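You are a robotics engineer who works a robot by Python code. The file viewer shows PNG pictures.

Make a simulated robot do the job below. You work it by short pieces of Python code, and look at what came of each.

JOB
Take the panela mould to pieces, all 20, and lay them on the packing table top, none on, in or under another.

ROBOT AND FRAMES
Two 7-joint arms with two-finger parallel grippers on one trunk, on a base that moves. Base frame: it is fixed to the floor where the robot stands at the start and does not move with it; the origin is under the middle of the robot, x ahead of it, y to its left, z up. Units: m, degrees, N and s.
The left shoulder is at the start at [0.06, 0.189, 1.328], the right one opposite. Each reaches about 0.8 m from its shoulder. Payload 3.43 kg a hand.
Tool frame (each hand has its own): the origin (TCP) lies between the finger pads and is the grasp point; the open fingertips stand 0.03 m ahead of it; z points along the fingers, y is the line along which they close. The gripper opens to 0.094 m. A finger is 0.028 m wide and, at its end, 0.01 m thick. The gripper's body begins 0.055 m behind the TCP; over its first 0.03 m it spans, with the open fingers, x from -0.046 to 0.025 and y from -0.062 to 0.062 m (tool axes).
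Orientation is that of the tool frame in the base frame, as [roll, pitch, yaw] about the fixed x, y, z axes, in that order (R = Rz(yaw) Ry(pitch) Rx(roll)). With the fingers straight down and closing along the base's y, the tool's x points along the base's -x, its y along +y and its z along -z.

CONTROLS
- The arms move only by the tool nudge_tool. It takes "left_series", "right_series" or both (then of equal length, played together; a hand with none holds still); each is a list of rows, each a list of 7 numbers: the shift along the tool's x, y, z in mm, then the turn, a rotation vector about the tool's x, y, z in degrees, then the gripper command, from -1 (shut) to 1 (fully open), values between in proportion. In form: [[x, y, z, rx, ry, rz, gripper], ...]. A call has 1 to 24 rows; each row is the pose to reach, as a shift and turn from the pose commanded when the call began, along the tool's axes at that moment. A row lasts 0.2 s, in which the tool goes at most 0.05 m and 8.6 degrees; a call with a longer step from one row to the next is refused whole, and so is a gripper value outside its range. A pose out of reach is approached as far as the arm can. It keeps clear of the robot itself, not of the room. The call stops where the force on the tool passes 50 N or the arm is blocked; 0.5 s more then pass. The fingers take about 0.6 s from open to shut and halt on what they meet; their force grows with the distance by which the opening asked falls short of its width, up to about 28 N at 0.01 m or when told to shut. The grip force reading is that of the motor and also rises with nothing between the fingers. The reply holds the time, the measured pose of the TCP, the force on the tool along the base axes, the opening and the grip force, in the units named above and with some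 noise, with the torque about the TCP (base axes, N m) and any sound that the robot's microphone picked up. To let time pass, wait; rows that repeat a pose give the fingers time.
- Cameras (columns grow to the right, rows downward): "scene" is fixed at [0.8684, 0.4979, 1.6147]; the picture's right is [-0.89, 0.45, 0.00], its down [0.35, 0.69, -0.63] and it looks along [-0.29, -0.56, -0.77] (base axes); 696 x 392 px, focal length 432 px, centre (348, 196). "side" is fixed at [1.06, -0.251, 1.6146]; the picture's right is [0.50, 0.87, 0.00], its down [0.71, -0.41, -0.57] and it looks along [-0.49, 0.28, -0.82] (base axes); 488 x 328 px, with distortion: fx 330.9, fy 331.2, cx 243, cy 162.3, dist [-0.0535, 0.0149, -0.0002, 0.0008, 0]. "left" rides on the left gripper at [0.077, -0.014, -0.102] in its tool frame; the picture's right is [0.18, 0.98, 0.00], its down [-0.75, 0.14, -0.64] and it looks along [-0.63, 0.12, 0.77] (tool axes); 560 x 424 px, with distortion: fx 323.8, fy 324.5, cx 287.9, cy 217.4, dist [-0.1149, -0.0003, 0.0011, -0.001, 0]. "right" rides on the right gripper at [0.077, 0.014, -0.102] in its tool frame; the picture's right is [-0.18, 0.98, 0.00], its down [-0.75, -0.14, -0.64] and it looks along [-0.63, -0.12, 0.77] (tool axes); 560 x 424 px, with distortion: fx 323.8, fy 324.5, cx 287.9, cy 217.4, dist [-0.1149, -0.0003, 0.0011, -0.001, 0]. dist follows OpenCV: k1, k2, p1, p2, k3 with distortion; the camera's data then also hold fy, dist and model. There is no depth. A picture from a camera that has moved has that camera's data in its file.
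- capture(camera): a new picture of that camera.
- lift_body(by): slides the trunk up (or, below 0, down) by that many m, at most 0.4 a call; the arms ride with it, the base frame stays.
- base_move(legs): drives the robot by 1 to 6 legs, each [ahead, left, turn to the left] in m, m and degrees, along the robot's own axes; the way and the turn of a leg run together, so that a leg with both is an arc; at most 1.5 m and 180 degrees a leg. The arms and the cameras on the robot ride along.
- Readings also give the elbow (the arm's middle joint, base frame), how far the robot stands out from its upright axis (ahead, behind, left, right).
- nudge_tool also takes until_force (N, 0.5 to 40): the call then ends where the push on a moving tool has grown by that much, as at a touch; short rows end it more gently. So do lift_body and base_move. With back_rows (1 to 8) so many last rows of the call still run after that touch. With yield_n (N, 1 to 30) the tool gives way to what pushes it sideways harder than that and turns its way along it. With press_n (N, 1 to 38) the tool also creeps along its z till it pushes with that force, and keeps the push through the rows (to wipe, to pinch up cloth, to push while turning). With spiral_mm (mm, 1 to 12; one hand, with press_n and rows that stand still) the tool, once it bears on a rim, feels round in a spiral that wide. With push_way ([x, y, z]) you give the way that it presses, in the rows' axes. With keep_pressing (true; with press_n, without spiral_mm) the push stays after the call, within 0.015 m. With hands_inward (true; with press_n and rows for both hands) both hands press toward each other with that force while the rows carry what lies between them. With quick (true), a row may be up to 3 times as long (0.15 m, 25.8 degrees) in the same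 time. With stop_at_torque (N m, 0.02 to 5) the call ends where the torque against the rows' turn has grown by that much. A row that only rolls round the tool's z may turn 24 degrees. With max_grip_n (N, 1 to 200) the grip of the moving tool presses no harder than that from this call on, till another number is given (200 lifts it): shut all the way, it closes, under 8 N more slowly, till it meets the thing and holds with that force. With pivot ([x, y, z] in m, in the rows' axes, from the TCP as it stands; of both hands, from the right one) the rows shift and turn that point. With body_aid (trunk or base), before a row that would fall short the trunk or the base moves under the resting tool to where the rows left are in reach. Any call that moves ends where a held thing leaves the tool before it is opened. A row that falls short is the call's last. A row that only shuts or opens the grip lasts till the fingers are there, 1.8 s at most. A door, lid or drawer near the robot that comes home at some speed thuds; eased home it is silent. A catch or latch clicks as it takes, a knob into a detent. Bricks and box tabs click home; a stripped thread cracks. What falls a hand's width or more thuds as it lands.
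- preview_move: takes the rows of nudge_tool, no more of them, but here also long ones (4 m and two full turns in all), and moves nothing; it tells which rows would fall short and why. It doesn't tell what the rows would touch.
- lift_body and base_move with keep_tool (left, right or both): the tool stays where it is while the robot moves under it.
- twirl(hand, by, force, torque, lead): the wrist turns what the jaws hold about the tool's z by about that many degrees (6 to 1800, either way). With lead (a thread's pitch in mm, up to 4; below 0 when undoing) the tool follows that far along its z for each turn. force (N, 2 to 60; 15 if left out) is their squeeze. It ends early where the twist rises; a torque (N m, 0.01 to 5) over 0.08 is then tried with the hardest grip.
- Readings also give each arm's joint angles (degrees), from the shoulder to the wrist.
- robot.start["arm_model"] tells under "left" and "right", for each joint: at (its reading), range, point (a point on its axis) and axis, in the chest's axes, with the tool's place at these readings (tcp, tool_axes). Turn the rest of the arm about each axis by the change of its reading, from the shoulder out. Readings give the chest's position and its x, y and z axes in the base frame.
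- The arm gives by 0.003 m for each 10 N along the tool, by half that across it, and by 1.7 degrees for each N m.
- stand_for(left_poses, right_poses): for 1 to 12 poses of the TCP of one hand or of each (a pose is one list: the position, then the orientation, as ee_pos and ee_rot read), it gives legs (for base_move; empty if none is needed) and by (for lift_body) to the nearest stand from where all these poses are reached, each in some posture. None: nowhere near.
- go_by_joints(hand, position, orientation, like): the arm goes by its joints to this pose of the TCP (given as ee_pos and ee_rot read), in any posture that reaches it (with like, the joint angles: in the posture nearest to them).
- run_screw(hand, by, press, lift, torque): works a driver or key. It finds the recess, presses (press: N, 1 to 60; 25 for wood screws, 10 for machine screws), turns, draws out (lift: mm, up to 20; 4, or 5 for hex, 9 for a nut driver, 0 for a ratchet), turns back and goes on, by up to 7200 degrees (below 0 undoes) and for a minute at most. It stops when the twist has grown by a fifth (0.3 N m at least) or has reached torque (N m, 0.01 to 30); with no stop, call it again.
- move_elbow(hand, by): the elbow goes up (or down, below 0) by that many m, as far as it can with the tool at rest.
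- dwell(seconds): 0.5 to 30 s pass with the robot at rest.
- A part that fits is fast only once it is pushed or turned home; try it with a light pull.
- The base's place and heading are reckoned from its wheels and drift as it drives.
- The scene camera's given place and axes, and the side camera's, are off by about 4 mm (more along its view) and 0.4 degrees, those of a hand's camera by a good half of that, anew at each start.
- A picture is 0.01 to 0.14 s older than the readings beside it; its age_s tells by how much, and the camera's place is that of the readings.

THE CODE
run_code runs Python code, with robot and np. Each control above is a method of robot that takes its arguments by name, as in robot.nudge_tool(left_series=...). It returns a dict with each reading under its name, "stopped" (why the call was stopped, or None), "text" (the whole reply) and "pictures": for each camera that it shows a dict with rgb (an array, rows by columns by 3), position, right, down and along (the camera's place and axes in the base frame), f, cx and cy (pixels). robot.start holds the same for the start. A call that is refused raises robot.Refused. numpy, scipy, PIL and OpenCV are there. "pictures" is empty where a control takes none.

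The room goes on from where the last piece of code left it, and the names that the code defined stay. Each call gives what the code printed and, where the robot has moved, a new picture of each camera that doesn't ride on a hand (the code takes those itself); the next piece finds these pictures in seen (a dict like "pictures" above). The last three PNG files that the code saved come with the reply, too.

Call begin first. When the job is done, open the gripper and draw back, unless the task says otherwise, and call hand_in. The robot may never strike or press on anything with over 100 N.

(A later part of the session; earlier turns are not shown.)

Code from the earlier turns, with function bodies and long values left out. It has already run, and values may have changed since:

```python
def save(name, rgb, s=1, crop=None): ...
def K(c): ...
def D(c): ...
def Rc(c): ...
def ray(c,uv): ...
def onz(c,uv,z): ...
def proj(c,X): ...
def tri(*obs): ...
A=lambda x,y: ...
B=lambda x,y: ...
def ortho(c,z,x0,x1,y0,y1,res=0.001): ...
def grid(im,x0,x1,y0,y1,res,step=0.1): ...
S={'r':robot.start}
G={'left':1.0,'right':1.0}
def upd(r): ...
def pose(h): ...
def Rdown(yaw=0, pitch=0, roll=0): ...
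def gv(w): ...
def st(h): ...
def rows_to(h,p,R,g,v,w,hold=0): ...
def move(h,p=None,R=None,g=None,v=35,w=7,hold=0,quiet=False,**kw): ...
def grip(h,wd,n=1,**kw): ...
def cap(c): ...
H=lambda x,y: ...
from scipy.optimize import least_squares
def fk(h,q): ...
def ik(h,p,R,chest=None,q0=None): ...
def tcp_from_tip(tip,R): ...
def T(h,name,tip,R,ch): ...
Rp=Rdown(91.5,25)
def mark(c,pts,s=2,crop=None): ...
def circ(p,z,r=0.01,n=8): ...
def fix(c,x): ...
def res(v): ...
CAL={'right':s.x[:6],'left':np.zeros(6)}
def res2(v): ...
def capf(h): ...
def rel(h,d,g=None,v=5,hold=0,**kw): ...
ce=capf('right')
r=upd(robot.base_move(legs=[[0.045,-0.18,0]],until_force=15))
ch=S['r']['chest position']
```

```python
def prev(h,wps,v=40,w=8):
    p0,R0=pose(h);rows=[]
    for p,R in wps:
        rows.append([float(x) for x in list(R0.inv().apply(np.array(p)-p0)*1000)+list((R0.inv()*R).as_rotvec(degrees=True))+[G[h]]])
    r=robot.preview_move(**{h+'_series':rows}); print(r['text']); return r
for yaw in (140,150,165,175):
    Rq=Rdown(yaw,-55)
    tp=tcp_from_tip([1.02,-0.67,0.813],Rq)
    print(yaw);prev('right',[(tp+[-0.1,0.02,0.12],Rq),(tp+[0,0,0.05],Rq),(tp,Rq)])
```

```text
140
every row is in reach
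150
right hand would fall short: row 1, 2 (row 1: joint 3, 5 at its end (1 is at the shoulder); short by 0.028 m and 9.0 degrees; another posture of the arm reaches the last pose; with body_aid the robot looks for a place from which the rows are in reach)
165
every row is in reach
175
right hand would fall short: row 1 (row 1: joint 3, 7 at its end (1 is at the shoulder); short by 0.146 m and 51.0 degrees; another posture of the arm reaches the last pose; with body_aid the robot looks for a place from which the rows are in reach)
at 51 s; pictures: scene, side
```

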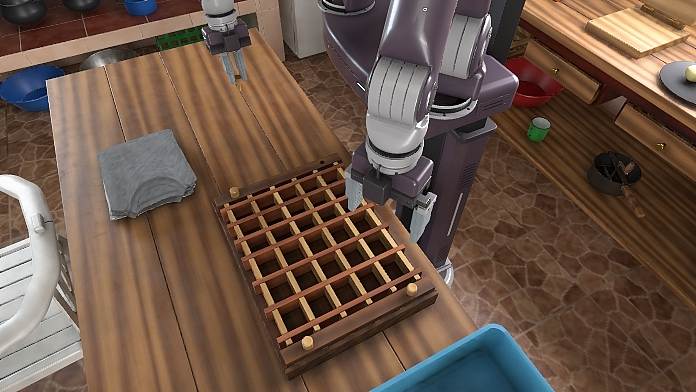

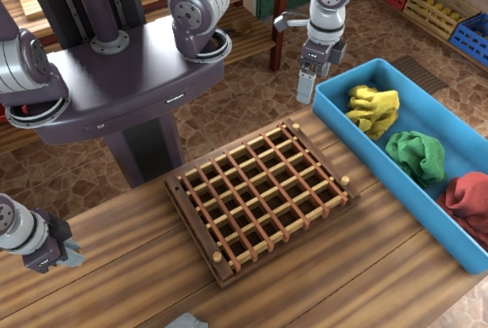

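```python
Rq=Rdown(140,-55)
tp=tcp_from_tip([1.01,-0.69,0.812],Rq)
move('right',tp+[-0.1,0.02,0.12],Rq)
move('right',tp+[0,0,0.02],Rq)
move('right',tp+[0,0,-0.004],Rq,v=1.5,until_force=2.5)
p,R=pose('right');print('tip',p+R.apply([0,0,.03]),S['r']['right_joint angles'])
save('a.png',mark(capf('right'),[],2))
```

```text
right t 53.8 pos [ 0.8889 -0.6546  0.9485] rot [-179.9  -55.   -39.9] F [-0.2, -0.2, 0.2] M [-0.02, 0.01, 0.01] w 0.0178 gf 28.1 stop None
right t 55.4 pos [ 0.9924 -0.6734  0.8481] rot [179.9 -54.8 -39.9] F [0.2, -0.1, 0.7] M [-0.02, -0.02, -0.03] w 0.0178 gf 27.9 stop None
right t 59.2 pos [ 0.9918 -0.6738  0.8292] rot [179.9 -54.8 -40. ] F [0.4, -1.1, 0.9] M [-0.02, -0.05, 0.0] w 0.0178 gf 27.8 stop stopped in row 16 (right hand): the force on the tool changed by as much as was asked; the commanded pose now lies on the row's line, as far along as the tool got
tip [ 1.0105 -0.6896  0.8119] [24.6, 84.8, 40.0, 15.8, -138.3, 19.2, -31.1]
at 59 s; pictures: scene, side, a.png
```

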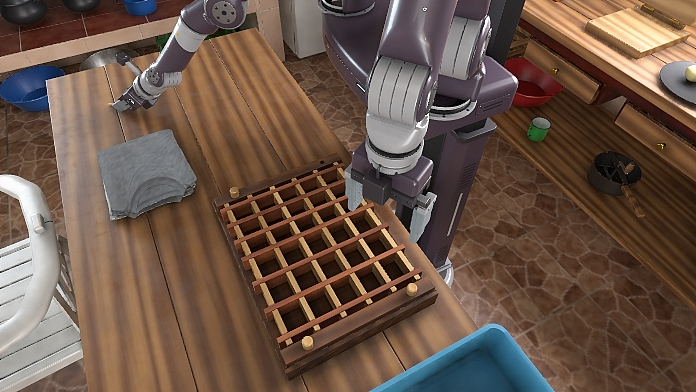

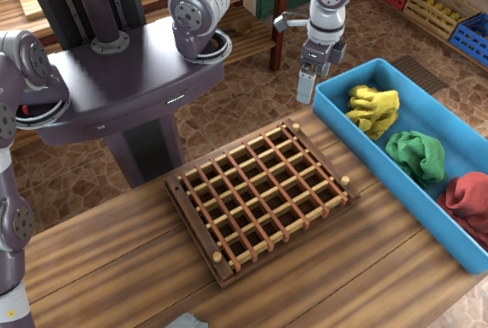

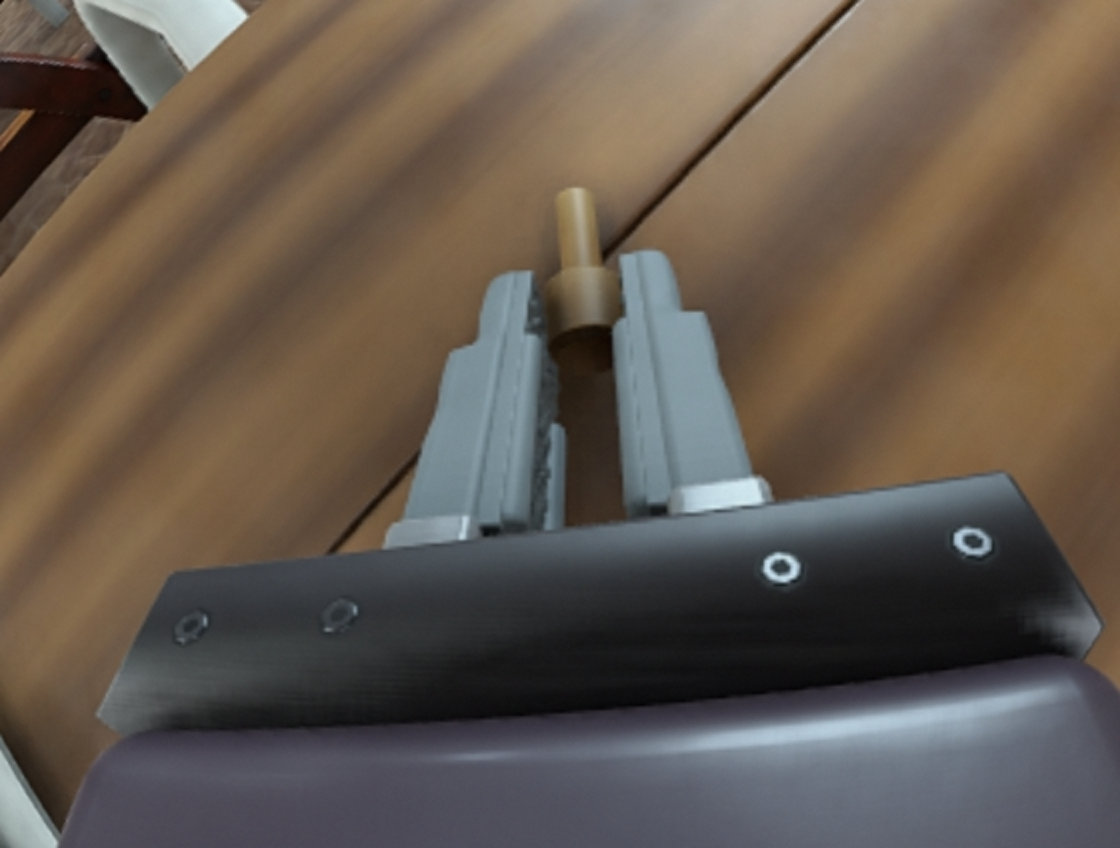

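```python
grip('right',0.026,n=3); r=upd(robot.dwell(seconds=1.0))
i1=mark(capf('right'),[],2,(150,0,450,260))
grip('right',0.04,n=2); r=upd(robot.dwell(seconds=1.0))
i2=mark(capf('right'),[],2,(150,0,450,260))
rel('right',[-0.015,0.012,0.04],v=10)
i3=mark(capf('right'),[],2,(150,0,450,260))
r=upd(robot.dwell(seconds=3.0))
i4=mark(capf('right'),[],2,(150,0,450,260))
save('a.png',np.vstack([np.hstack([i1,i2]),np.hstack([i3,i4])]))
```

```text
right t 64.3 pos [ 0.9758 -0.6627  0.8693] rot [180.  -55.2 -40.2] F [-0.1, -0.9, -0.6] M [-0.02, 0.02, -0.01] w 0.0396 gf 0.1 stop None
at 67 s; pictures: scene, side, a.png
```

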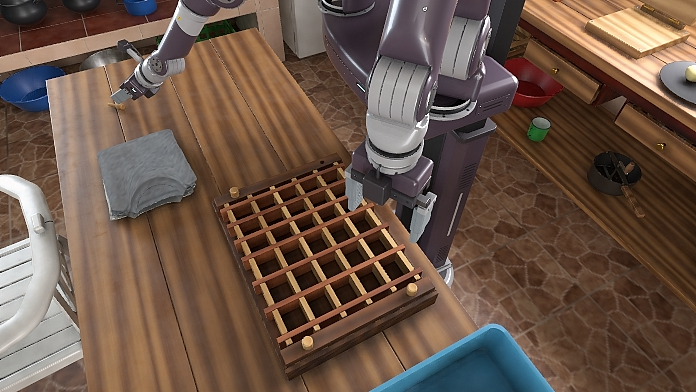

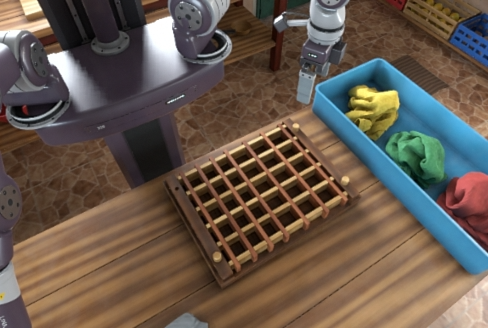

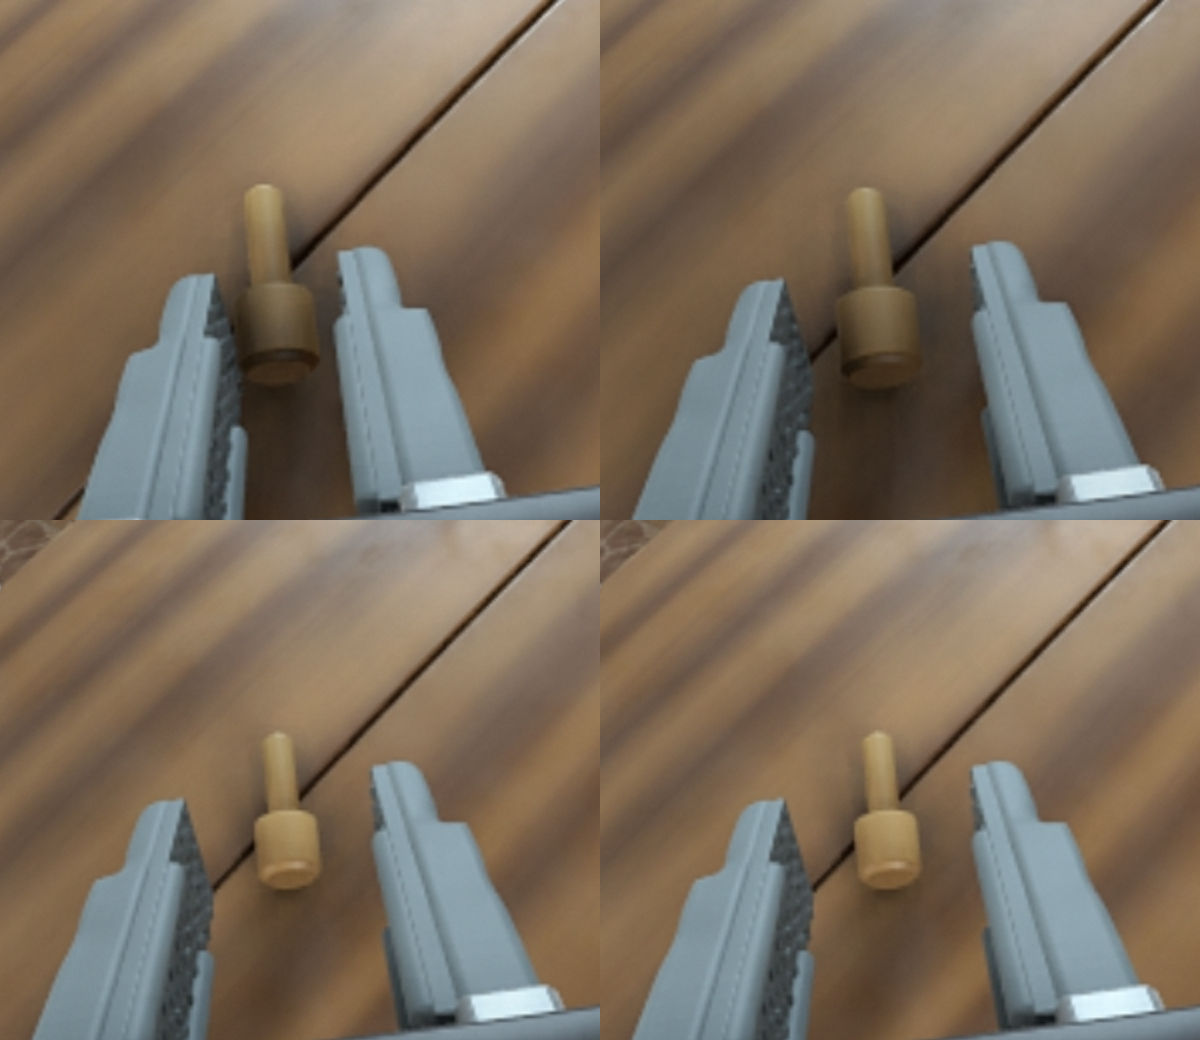

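```python
move('right',tp+[-0.12,0.04,0.14],Rq)
pg=np.array([0.814,-0.173,0.869])
prev('right',[(tcp_from_tip(pg+[0,-0.03,0.07],Rp),Rp),(tcp_from_tip(pg,Rp),Rp)])
def hover_peg(h,pg,Rp,back):
    move(h,tcp_from_tip(pg+np.array(back)*0.03+[0,0,0.07],Rp),Rp,g=gv(0.045))
    upd(robot.dwell(seconds=0.5));ca=capf(h)
    move(h,tcp_from_tip(pg+np.array(back)*0.005+[0,0,0.025],Rp),Rp,v=15)
    upd(robot.dwell(seconds=0.5));cb=capf(h)
    save('a.png',np.hstack([mark(c,circ(pg,0.878,0.0095)+circ(pg,0.860,0.0095),4,(200,40,380,220)) for c in (ca,cb)]))
    return ca,cb
da,db=hover_peg('right',pg,Rp,[0,-1,0]);print(S['r']['right_joint angles'])
```

```text
right t 69.5 pos [ 0.8715 -0.6345  0.9724] rot [179.9 -54.8 -39.8] F [0.7, 0.2, 0.5] M [-0.01, 0.01, 0.01] w 0.0396 gf 0.1 stop None
every row is in reach
right t 73.6 pos [ 0.8152 -0.2147  0.964 ] rot [-179.8   24.9  -88.6] F [0.4, 0.0, 0.6] M [-0.01, -0.03, 0.02] w 0.0444 gf 0.1 stop None
right t 75.3 pos [ 0.813  -0.1905  0.9194] rot [-180.    24.9  -88.6] F [0.6, 0.5, 0.1] M [-0.01, -0.03, 0.0] w 0.0444 gf 0.1 stop None
[-13.9, 64.1, -5.4, 109.1, 76.7, 25.1, -151.5]
at 76 s; pictures: scene, side, a.png
```

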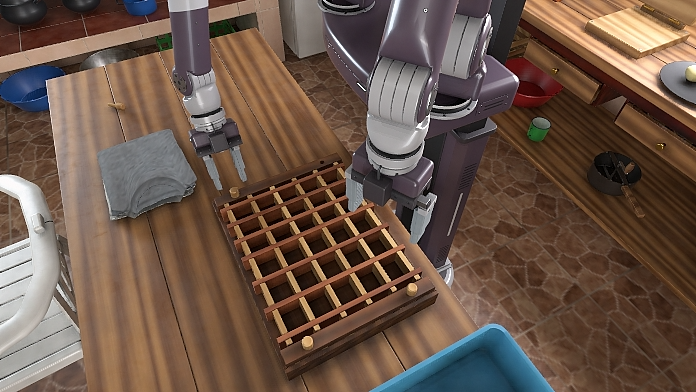

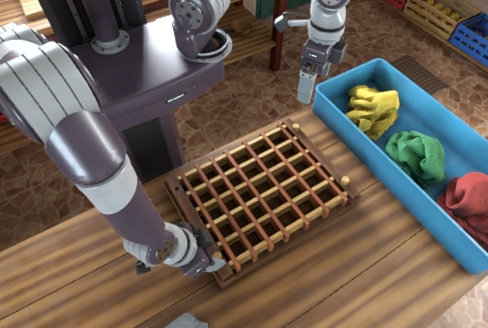

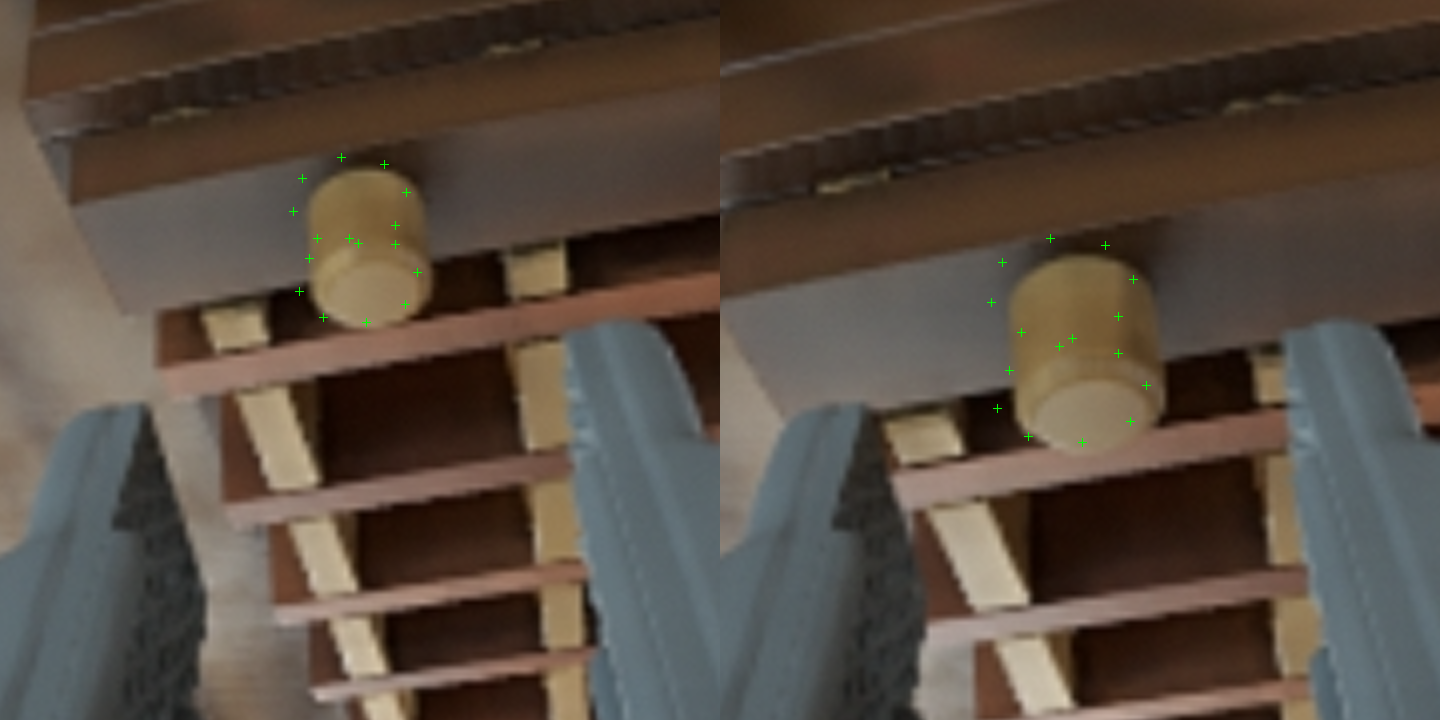

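```python
C4=lambda x,y:(200+(x%720)/4-.5,40+y/4-.5)
e1=onz(da,C4(373,293),0.8785);e2=onz(db,C4(1092,415),0.8785);print(e1,e2)
def Fmean(h,t=0.5):
    r=upd(robot.dwell(seconds=t)); return np.array(r[h+'_ft_force'])
def shift(h,d,v=3,hold=0,quiet=False,**kw):
    p0,R0=pose(h);dd=R0.inv().apply(np.array(d,float))*1000
    n=int(max(1,np.ceil(np.linalg.norm(dd)/v)))
    rows=[[float(x) for x in dd*k/n]+[0,0,0,G[h]] for k in list(range(1,n+1))+[n]*hold]
    r=upd(robot.nudge_tool(**{h+'_series':rows},**kw))
    if not quiet or r['stopped']: st(h)
    extra=[l for l in r['text'].split('\n') if any(k in l.lower() for k in ['sound','short','heard','slip','left the'])]
    if extra: print('  ',extra)
    return r
def centre(h,lim=2.5):
    for i in range(3):
        F=Fmean(h);y=pose(h)[1].apply([0,1,0]);f=F@y
        print('  side force %.1f'%f,F,'w',S['r'][h+'_grip_width'])
        if abs(f)<lim: break
        shift(h,y*np.clip(f*0.00015,-.002,.002),quiet=True)
def pull_peg(h,xy,Rp):
    pg=np.array([xy[0],xy[1],0.8685])
    r=move(h,tcp_from_tip(pg,Rp),Rp,v=5,until_force=4)
    if r['stopped']: return False
    grip(h,0);centre(h)
    if not 0.015<S['r'][h+'_grip_width']<0.021: return False
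    r=shift(h,[0,0,0.022],v=2,until_force=22)
    if r['stopped']: return False
    r=shift(h,[0,0,0.05],v=5,until_force=10)
    save('a.png',mark(capf(h),[],2))
    return not r['stopped']
print(pull_peg('right',(e1+e2)/2,Rp))
```

```text
[ 0.812  -0.1706  0.8785] [ 0.812  -0.1694  0.8785]
right t 77.5 pos [ 0.813  -0.1838  0.8979] rot [180.   24.9 -88. ] F [-0.8, -0.2, -0.8] M [0.01, 0.03, -0.01] w 0.0444 gf 0.1 stop None
  side force -2.2 [ 2.2 -1.2  0.2] w 0.0177
right t 81.0 pos [ 0.8139 -0.1836  0.922 ] rot [179.8  25.2 -88.3] F [-0.6, 0.5, -1.1] M [-0.01, -0.02, -0.02] w 0.0177 gf 28.5 stop None
   ['heard: pop']
right t 83.5 pos [ 0.8122 -0.183   0.9688] rot [179.8  25.2 -88.3] F [0.5, -0.9, 0.3] M [0.03, 0.0, -0.02] w 0.0177 gf 27.8 stop None
True
at 84 s; pictures: scene, side, a.png
```

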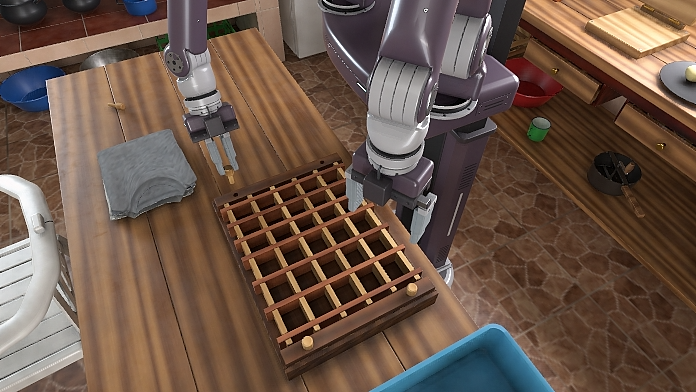

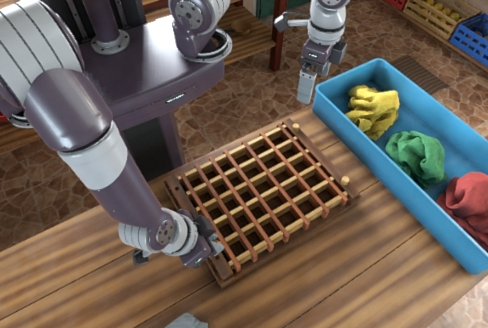

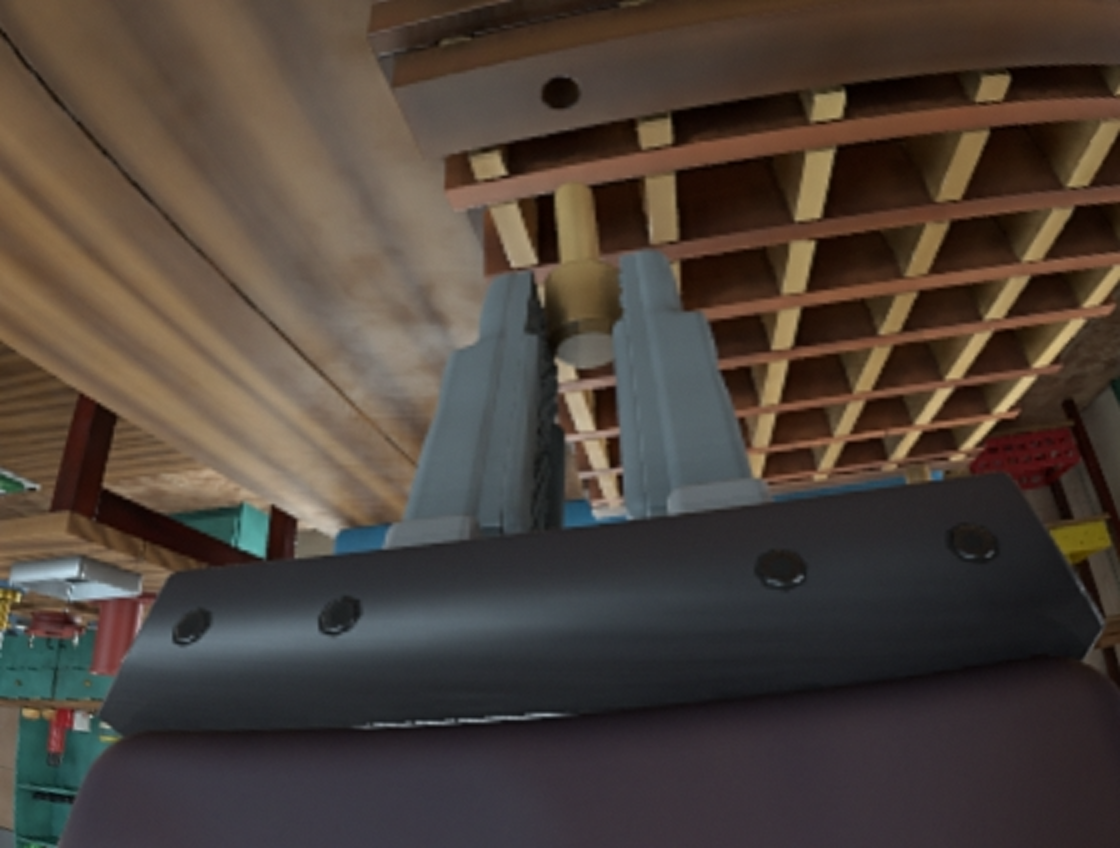

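```python
def put_peg(h,xy,Rq,via=None):
    tp=tcp_from_tip([xy[0],xy[1],0.812],Rq)
    b=-Rq.apply([0,0,1]);b[2]=0;b/=np.linalg.norm(b)
    if via is not None: move(h,*via)
    r=move(h,tp+b*0.04+[0,0,0.12],Rq)
    r=move(h,tp+[0,0,0.02],Rq)
    if np.linalg.norm(pose(h)[0]-tp-[0,0,0.02])>0.005: print('not there');return
    move(h,tp+[0,0,-0.004],Rq,v=1.5,until_force=2.5)
    p,R=pose(h);tip=p+R.apply([0,0,.03]);print('tip',tip)
    i1=mark(capf(h),[],2,(150,0,450,260))
    if tip[2]>0.817: print('too high');save('a.png',i1);return
    grip(h,0.026,n=3);upd(robot.dwell(seconds=0.7));grip(h,0.04,n=2)
    shift(h,b*0.02+[0,0,0.04],v=10)
    move(h,tp+b*0.06+[0,0,0.13],Rq)
    save('a.png',np.hstack([i1,mark(capf(h),[],2,(150,0,450,260))]))
tp=tcp_from_tip([0.94,-0.70,0.812],Rq)
prev('right',[([0.78,-0.42,1.0],Rdown(100,0)),(tp+[-0.03,0.025,0.12],Rq),(tp+[0,0,0.02],Rq),(tp,Rq)])
```

```text
every row is in reach
at 84 s; pictures: scene, side
```

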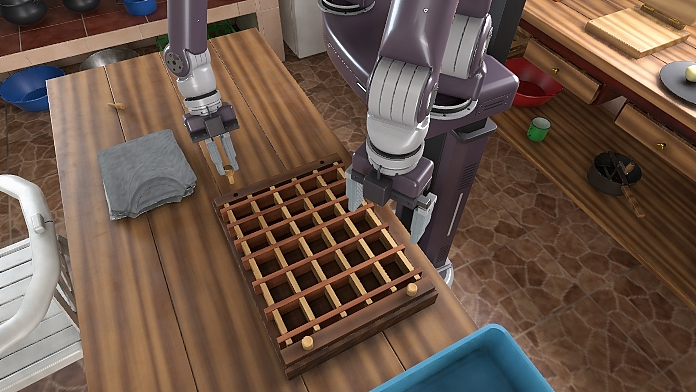

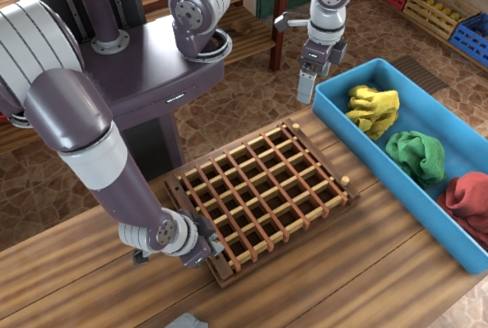

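```python
put_peg('right',(0.94,-0.70),Rq,via=([0.78,-0.42,1.0],Rdown(100,0)))
print(S['r']['right_joint angles'],S['r']['left_joint angles'])
ch=S['r']['chest position']
for n,p in [('nL',(0.585,0.215,0.868)),('fL',(0.803,0.22,0.868))]:
    for yaw in (0,45,60,90): T('left',n+str(yaw),p,Rdown(yaw,25),ch)
    for yaw in (60,90):T('right',n+str(yaw),p,Rdown(yaw,25),ch)
for p in [(1.06,-0.17,0.812),(0.99,-0.17,0.812)]:
    for yaw in (140,180,200): T('left','put%d'%yaw,p,Rdown(yaw,-55),ch)
```

```text
right t 85.5 pos [ 0.7802 -0.4214  1.0015] rot [179.9  -0.1 -79.9] F [0.1, 0.7, 0.1] M [-0.02, -0.02, -0.02] w 0.0177 gf 27.6 stop None
right t 88.1 pos [ 0.8899 -0.6588  0.9506] rot [-180.   -55.1  -40.4] F [0.5, 0.4, 0.1] M [0.01, 0.0, 0.01] w 0.0177 gf 27.7 stop None
right t 89.5 pos [ 0.9211 -0.6829  0.8455] rot [180.  -55.1 -39.9] F [0.3, -0.5, -0.7] M [0.0, -0.03, 0.03] w 0.0177 gf 28.3 stop None
right t 92.9 pos [ 0.9216 -0.6847  0.8287] rot [180.  -55.1 -39.9] F [0.8, 0.0, 0.1] M [0.0, -0.02, -0.01] w 0.0177 gf 27.9 stop stopped in row 14 (right hand): the force on the tool changed by as much as was asked; the commanded pose now lies on the row's line, as far along as the tool got
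tip [ 0.9405 -0.7005  0.8115]
right t 97.5 pos [ 0.9058 -0.6709  0.8678] rot [179.9 -55.  -39.9] F [1.6, 0.2, -0.9] M [0.01, -0.01, -0.01] w 0.0394 gf 0.1 stop None
right t 98.6 pos [ 0.8768 -0.648   0.9595] rot [179.9 -55.  -39.9] F [0.1, 0.2, -0.7] M [-0.01, 0.0, -0.01] w 0.0394 gf 0.1 stop None
[28.5, 23.9, 79.0, 53.6, -162.3, 32.3, -8.5] [39.8, 7.0, 9.1, 132.8, 0.0, 31.0, -9.9]
nL0 left (0.585, 0.215, 0.868) (0.0, array([ 77.,  39.,  43., 115., -49., -33., -32.]))
nL45 left (0.585, 0.215, 0.868) (0.0, array([ 61.,  29.,  61., 114.,  -9., -48.,  -9.]))
nL60 left (0.585, 0.215, 0.868) (0.0, array([ 52.,  28.,  62., 113.,   5., -48.,   4.]))
nL90 left (0.585, 0.215, 0.868) (0.0, array([ 37.,  31.,  57., 112.,  32., -40.,  25.]))
nL60 right (0.585, 0.215, 0.868) (0.0, array([ -79.,   79.,   -4.,   67.,  150.,  -16., -134.]))
nL90 right (0.585, 0.215, 0.868) (0.0, array([ -73.,   79.,   -4.,   68., -152.,  -15.,  137.]))
fL0 left (0.803, 0.22, 0.868) (0.0, array([ 39.,  51.,  23., 102., -46., -22.,   8.]))
fL45 left (0.803, 0.22, 0.868) (0.0, array([ 26.,  44.,  36.,  96.,  23., -21.,  -4.]))
fL60 left (0.803, 0.22, 0.868) (0.0, array([ 22.,  50.,  26., 100.,  46., -21.,  -8.]))
fL90 left (0.803, 0.22, 0.868) (0.0, array([ 18.,  60.,  10.,  99.,  96., -24., -26.]))
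fL60 right (0.803, 0.22, 0.868) (17.2, array([-58., 106., -12.,  20.,   1.,  38.,  -3.]))
fL90 right (0.803, 0.22, 0.868) (28.6, array([-54., 106., -12.,  20.,  20.,  42., -47.]))
put140 left (1.06, -0.17, 0.812) (0.0, array([ -6.,  91.,  17.,  39., 119.,  31.,  36.]))
put180 left (1.06, -0.17, 0.812) (0.0, array([ -22.,   85.,   30.,   33., -137.,   27.,  -27.]))
put200 left (1.06, -0.17, 0.812) (0.0, array([-29., 102.,   4.,  33., -93.,  38., -54.]))
put140 left (0.99, -0.17, 0.812) (0.0, array([ -7.,  76.,  32.,  55., 138.,  41.,  14.]))
put180 left (0.99, -0.17, 0.812) (0.0, array([ -26.,   74.,   35.,   55., -147.,   41.,  -11.]))
put200 left (0.99, -0.17, 0.812) (0.0, array([ -33.,   83.,   24.,   49., -108.,   43.,  -29.]))
at 99 s; pictures: scene, side, a.png
```

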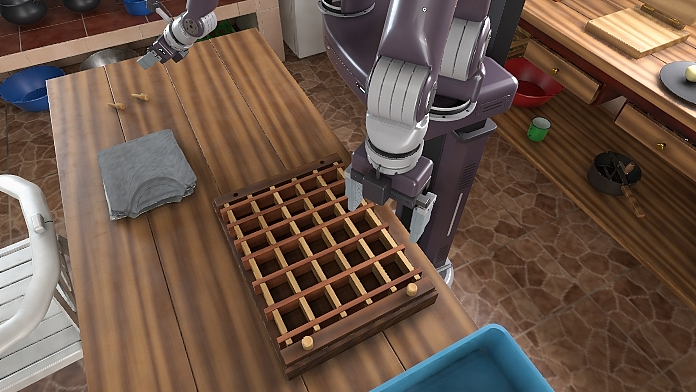

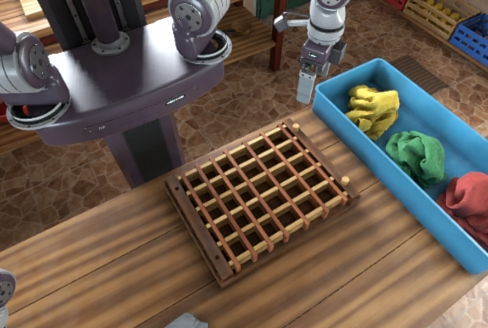

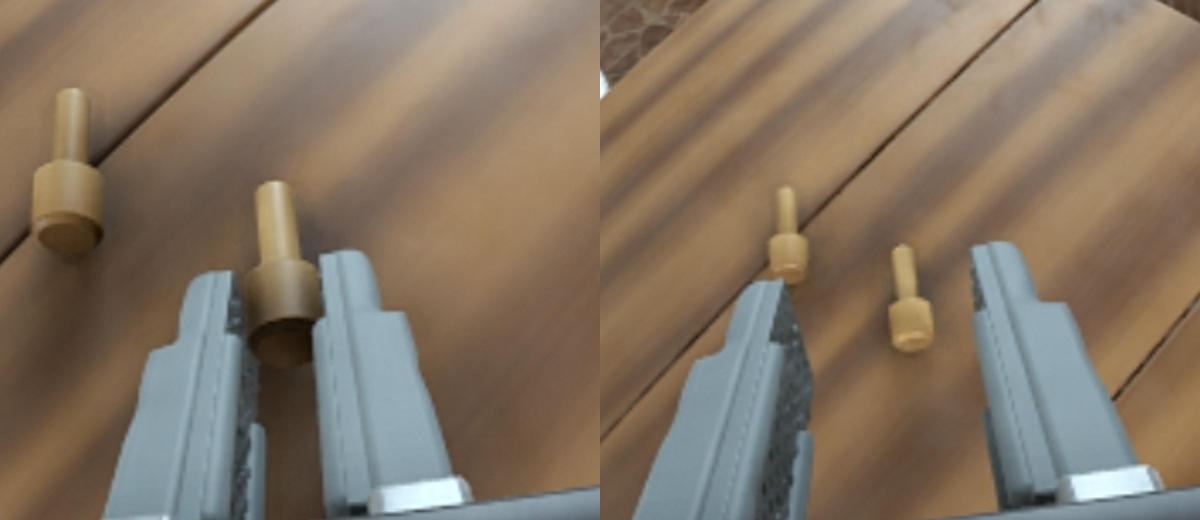

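```python
move('right',[0.72,-0.55,1.02],Rdown(60,0))
print(S['r']['right_joint angles'])
pg=np.array([0.801,0.220,0.870])
move('left',[0.74,0.18,1.02],Rdown(60,10))
lo=cap('left')
la,lb=hover_peg('left',pg,Rp,[0,-1,0]);print(S['r']['left_joint angles'])
save('b.png',mark(lo,[],2));save('c.png',mark(lb,[],2))
```

```text
right t 102.0 pos [ 0.7185 -0.5489  1.0206] rot [-179.9    0.4 -120. ] F [0.6, -0.7, -0.5] M [0.03, -0.03, 0.01] w 0.0394 gf 0.0 stop None
[32.5, 37.1, -1.6, 126.8, 1.3, 17.5, -93.7]
left t 103.5 pos [0.7393 0.1796 1.0197] rot [-179.7   10.  -119.9] F [0.5, -0.6, -0.3] M [-0.04, 0.02, -0.01] w 0.0941 gf 0.0 stop None
left t 105.6 pos [0.8018 0.1796 0.9662] rot [179.7  25.6 -88.8] F [-0.1, -0.1, -0.3] M [-0.01, 0.02, -0.01] w 0.0449 gf 0.0 stop None
left t 107.5 pos [0.8012 0.2024 0.9227] rot [-180.    24.8  -88.6] F [-1.0, 0.0, 1.0] M [0.01, -0.01, -0.01] w 0.0449 gf 0.1 stop None
[16.7, 31.3, 56.2, 69.3, -57.6, 28.7, 127.8]
at 108 s; pictures: scene, side, a.png, b.png, c.png
```

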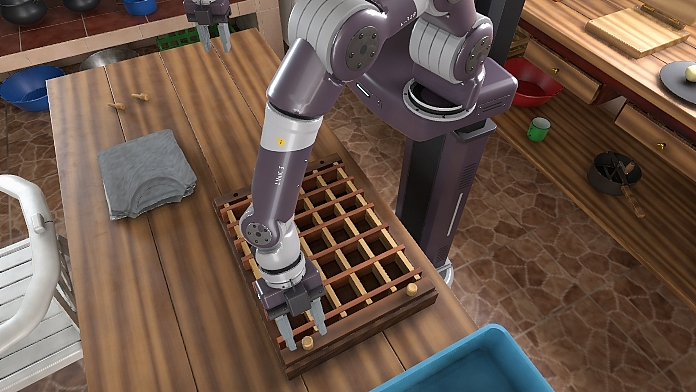

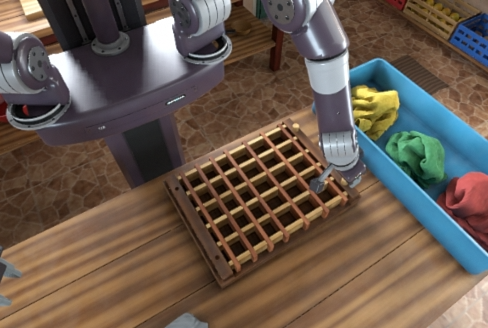

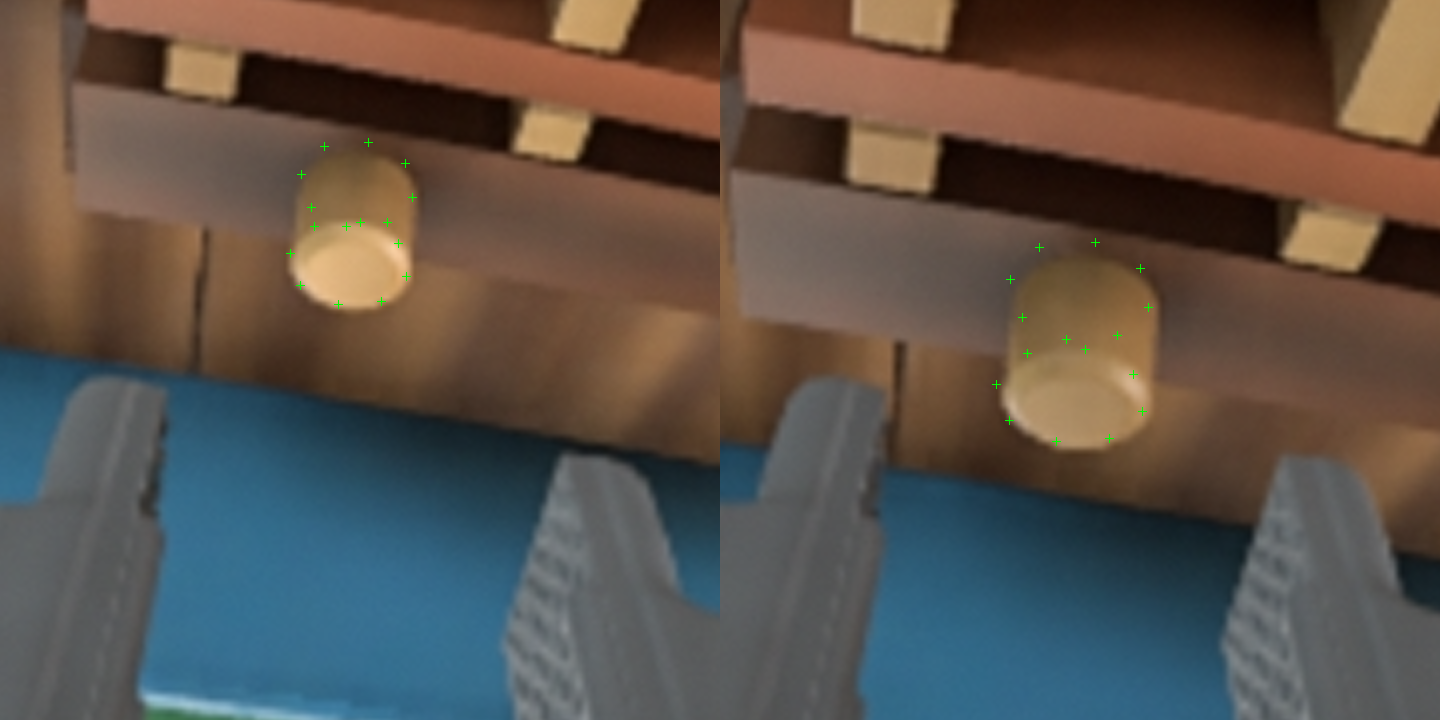

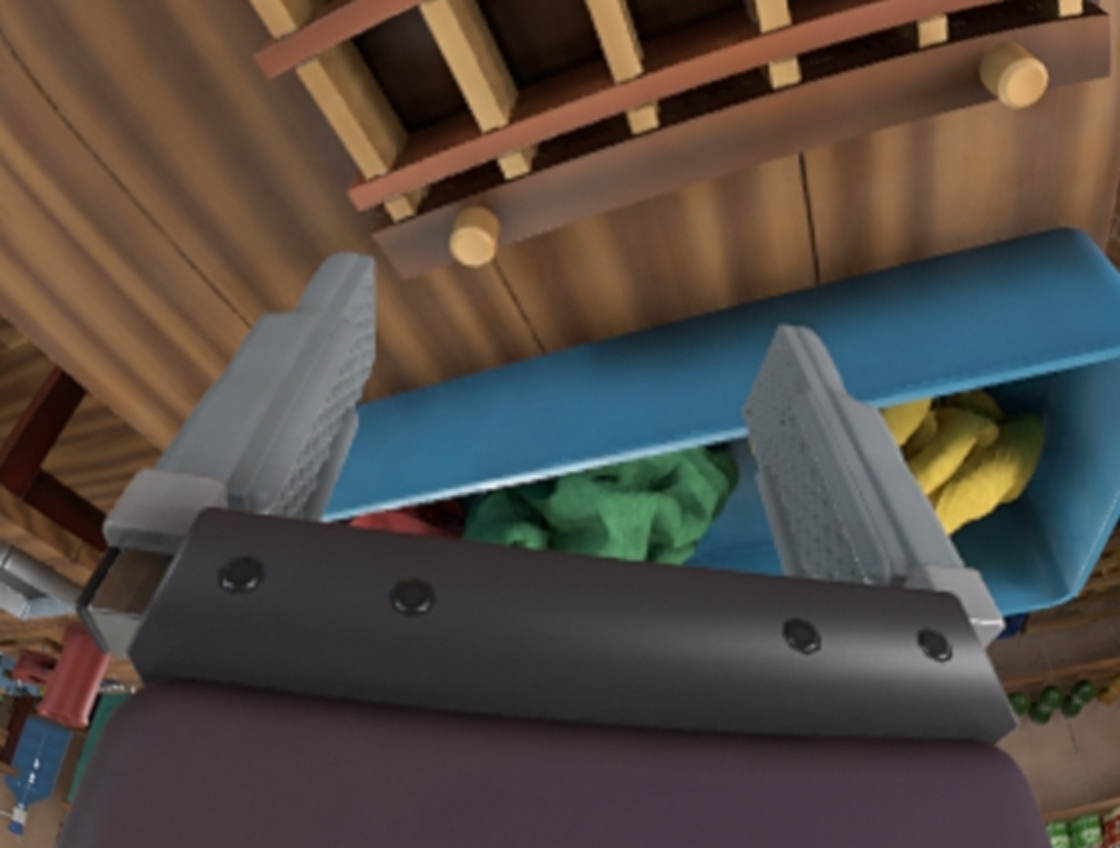

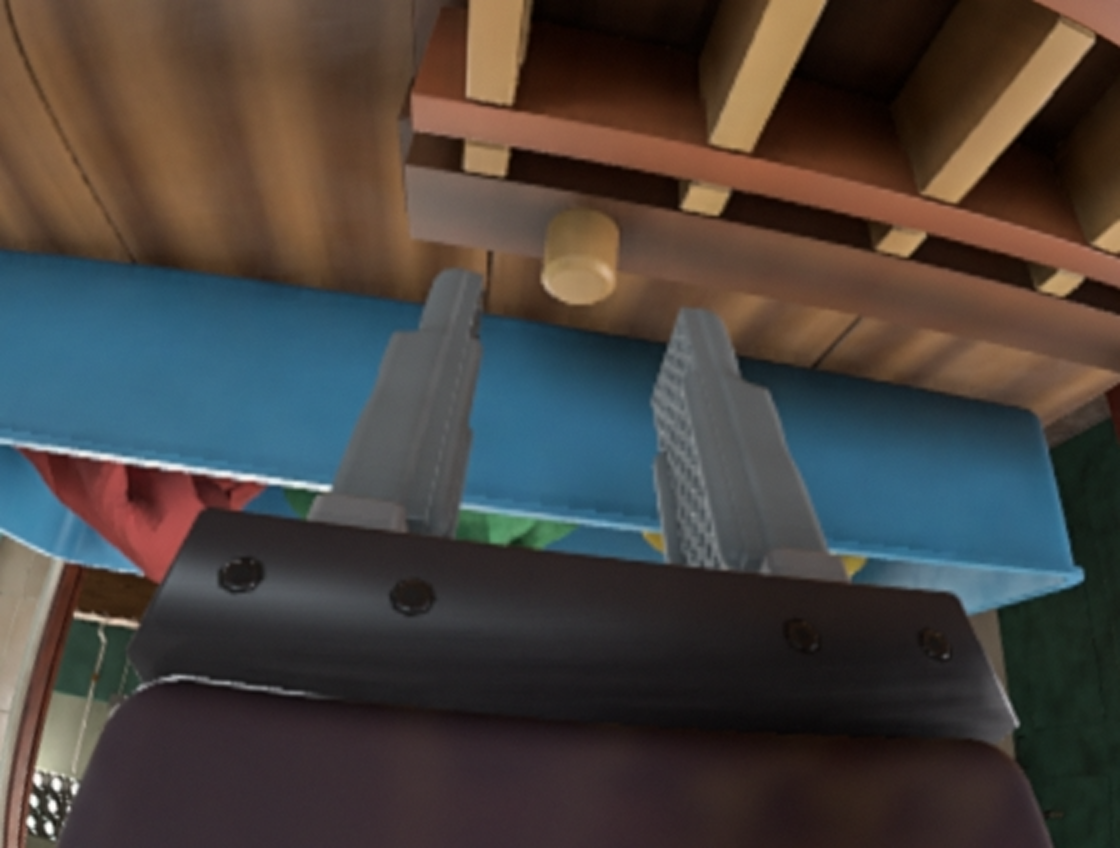

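```python
def toolcam(c,h):
    p,R=pose(h)
    return {'position':R.inv().apply(np.array(c['position'])-p),**{k:R.inv().apply(c[k]) for k in ('right','down','along')},**{k:c[k] for k in ('f','fy','cx','cy','dist')}}
CtL=toolcam(lb,'left');print(CtL)
foL=[((1,-.0225),C4(167,388)),((1,.0225),C4(562,454)),((-1,.0225),C4(503,645)),((1,-.047),H(374,257)),((-1,-.047),H(375,355)),((1,.047),H(780,326)),((-1,.047),H(743,412))]
obsL={'peg':[(la,C4(352,272)),(lb,C4(1076,407)),(lo,H(473,246))],'bi':[(lo,H(373,235)),(la,C4(74,82)),(lb,H(406,166))],'bo':[(lo,H(404,278)),(la,C4(76,207)),(lb,H(412,238))],
'l5':[(lo,H(404,216)),(la,C4(197,98)),(lb,H(484,174))],'l4':[(lo,H(518,176)),(la,C4(543,158)),(lb,H(700,212))]}
zs={'peg':.8785,'bi':.860,'bo':.860,'l5':.8635,'l4':.8635}
camsL=[lo,la,lb];XL=np.array([tri(*o)[0] for o in obsL.values()]);print(XL)
def res3(v):
    x=v[:6];dc=v[6:24].reshape(3,6);X=v[24:].reshape(-1,3)
    o=[x[:3]/0.0025,x[3:]/np.radians(.3),(dc[:,:3]/0.0005).ravel(),(dc[:,3:]/np.radians(.12)).ravel(),(X[:,2]-list(zs.values()))/0.002]
    cc={id(c):fix(c,x+d) for c,d in zip(camsL,dc)}
    for n,Xi in zip(obsL,X):
        for c,u in obsL[n]: o.append((proj(cc[id(c)],Xi)[0]-u)/1.0)
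    for (sx,y),u in foL: o.append((proj(fix(CtL,x),[sx*.0141,y+np.sign(y)*.0018,.031])[0]-u)/1.5)
    return np.concatenate(o)
s=least_squares(res3,np.r_[np.zeros(24),XL.ravel()],loss='soft_l1',x_scale=0.001)
print(s.x[:3]*1000,np.degrees(s.x[3:6]),np.sqrt(np.mean(s.fun**2)));XL=s.x[24:].reshape(-1,3);print(XL)
CAL['left']=s.x[:6]
print('near peg',onz(fix(lo,CAL['left']),H(1022,82),.8785))
```

```text
{'position': array([ 0.0764, -0.0132, -0.1034]), 'right': array([0.1821, 0.9832, 0.0013]), 'down': array([-0.7545,  0.1406, -0.641 ]), 'along': array([-0.6304,  0.1158,  0.7676]), 'f': 323.8, 'fy': 324.5, 'cx': 287.9, 'cy': 217.4, 'dist': array([-0.1149, -0.0003,  0.0011, -0.001 ,  0.    ])}
[[0.8007 0.2161 0.8826]
 [0.8468 0.2053 0.8656]
 [0.8458 0.2304 0.8658]
 [0.8278 0.2007 0.8686]
 [0.7751 0.1999 0.8673]]
[ 0.0265 -3.2826 -6.6349] [ 0.0273 -0.0298  0.0343] 0.5136777920278202
[[0.8013 0.2135 0.8784]
 [0.849  0.2026 0.8603]
 [0.848  0.2286 0.8607]
 [0.8293 0.1978 0.8635]
 [0.7749 0.1963 0.8627]]
near peg [0.5842 0.2043 0.8785]
at 108 s; pictures: none, as the robot has not moved
```

```python
def pull_peg(h,xy,Rp,z=0.8685):
    pg=np.array([xy[0],xy[1],z])
    r=move(h,tcp_from_tip(pg,Rp),Rp,v=5,until_force=4)
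    if r['stopped']: return False
    grip(h,0);centre(h)
    save('b.png',mark(capf(h),[],4,(200,80,380,260)))
    if not 0.015<S['r'][h+'_grip_width']<0.021: return False
    r=shift(h,[0,0,0.022],v=2,until_force=22)
    if r['stopped']: return False
    r=shift(h,[0,0,0.05],v=5,until_force=10)
    save('a.png',mark(capf(h),[],2))
    return not r['stopped']
print(pull_peg('left',(0.801,0.216),Rp,0.8695))
for yaw in (140,160,180,200):
    Rq2=Rdown(yaw,-55);tp=tcp_from_tip([1.06,-0.16,0.812],Rq2);b=-Rq2.apply([0,0,1]);b[2]=0;b/=np.linalg.norm(b)
    print(yaw);prev('left',[([0.82,0.1,1.02],Rdown(100,0)),(tp+b*0.04+[0,0,0.12],Rq2),(tp+[0,0,0.02],Rq2),(tp,Rq2)])
```

```text
left t 109.7 pos [0.8014 0.2023 0.8964] rot [179.7  24.8 -88.5] F [0.2, -0.2, 0.2] M [0.01, 0.0, -0.01] w 0.0449 gf 0.1 stop None
  side force 1.5 [-1.5  0.6  2.2] w 0.0177
left t 113.6 pos [0.8015 0.2004 0.9199] rot [-179.7   25.2  -88.5] F [-1.0, -0.3, 1.1] M [-0.03, 0.01, 0.01] w 0.0177 gf 28.0 stop None
   ['heard: pop']
left t 116.2 pos [0.8025 0.201  0.9691] rot [-179.7   25.2  -88.5] F [0.4, 0.0, 0.0] M [-0.01, 0.01, -0.02] w 0.0177 gf 28.4 stop None
True
140
every row is in reach
160
every row is in reach
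180
left hand would fall short: row 2 (row 2: joint 3 at its end (1 is at the shoulder); short by 0.087 m and 26.0 degrees; another posture of the arm reaches the last pose; with body_aid the robot looks for a place from which the rows are in reach)
200
every row is in reach
at 116 s; pictures: scene, side, b.png, a.png
```

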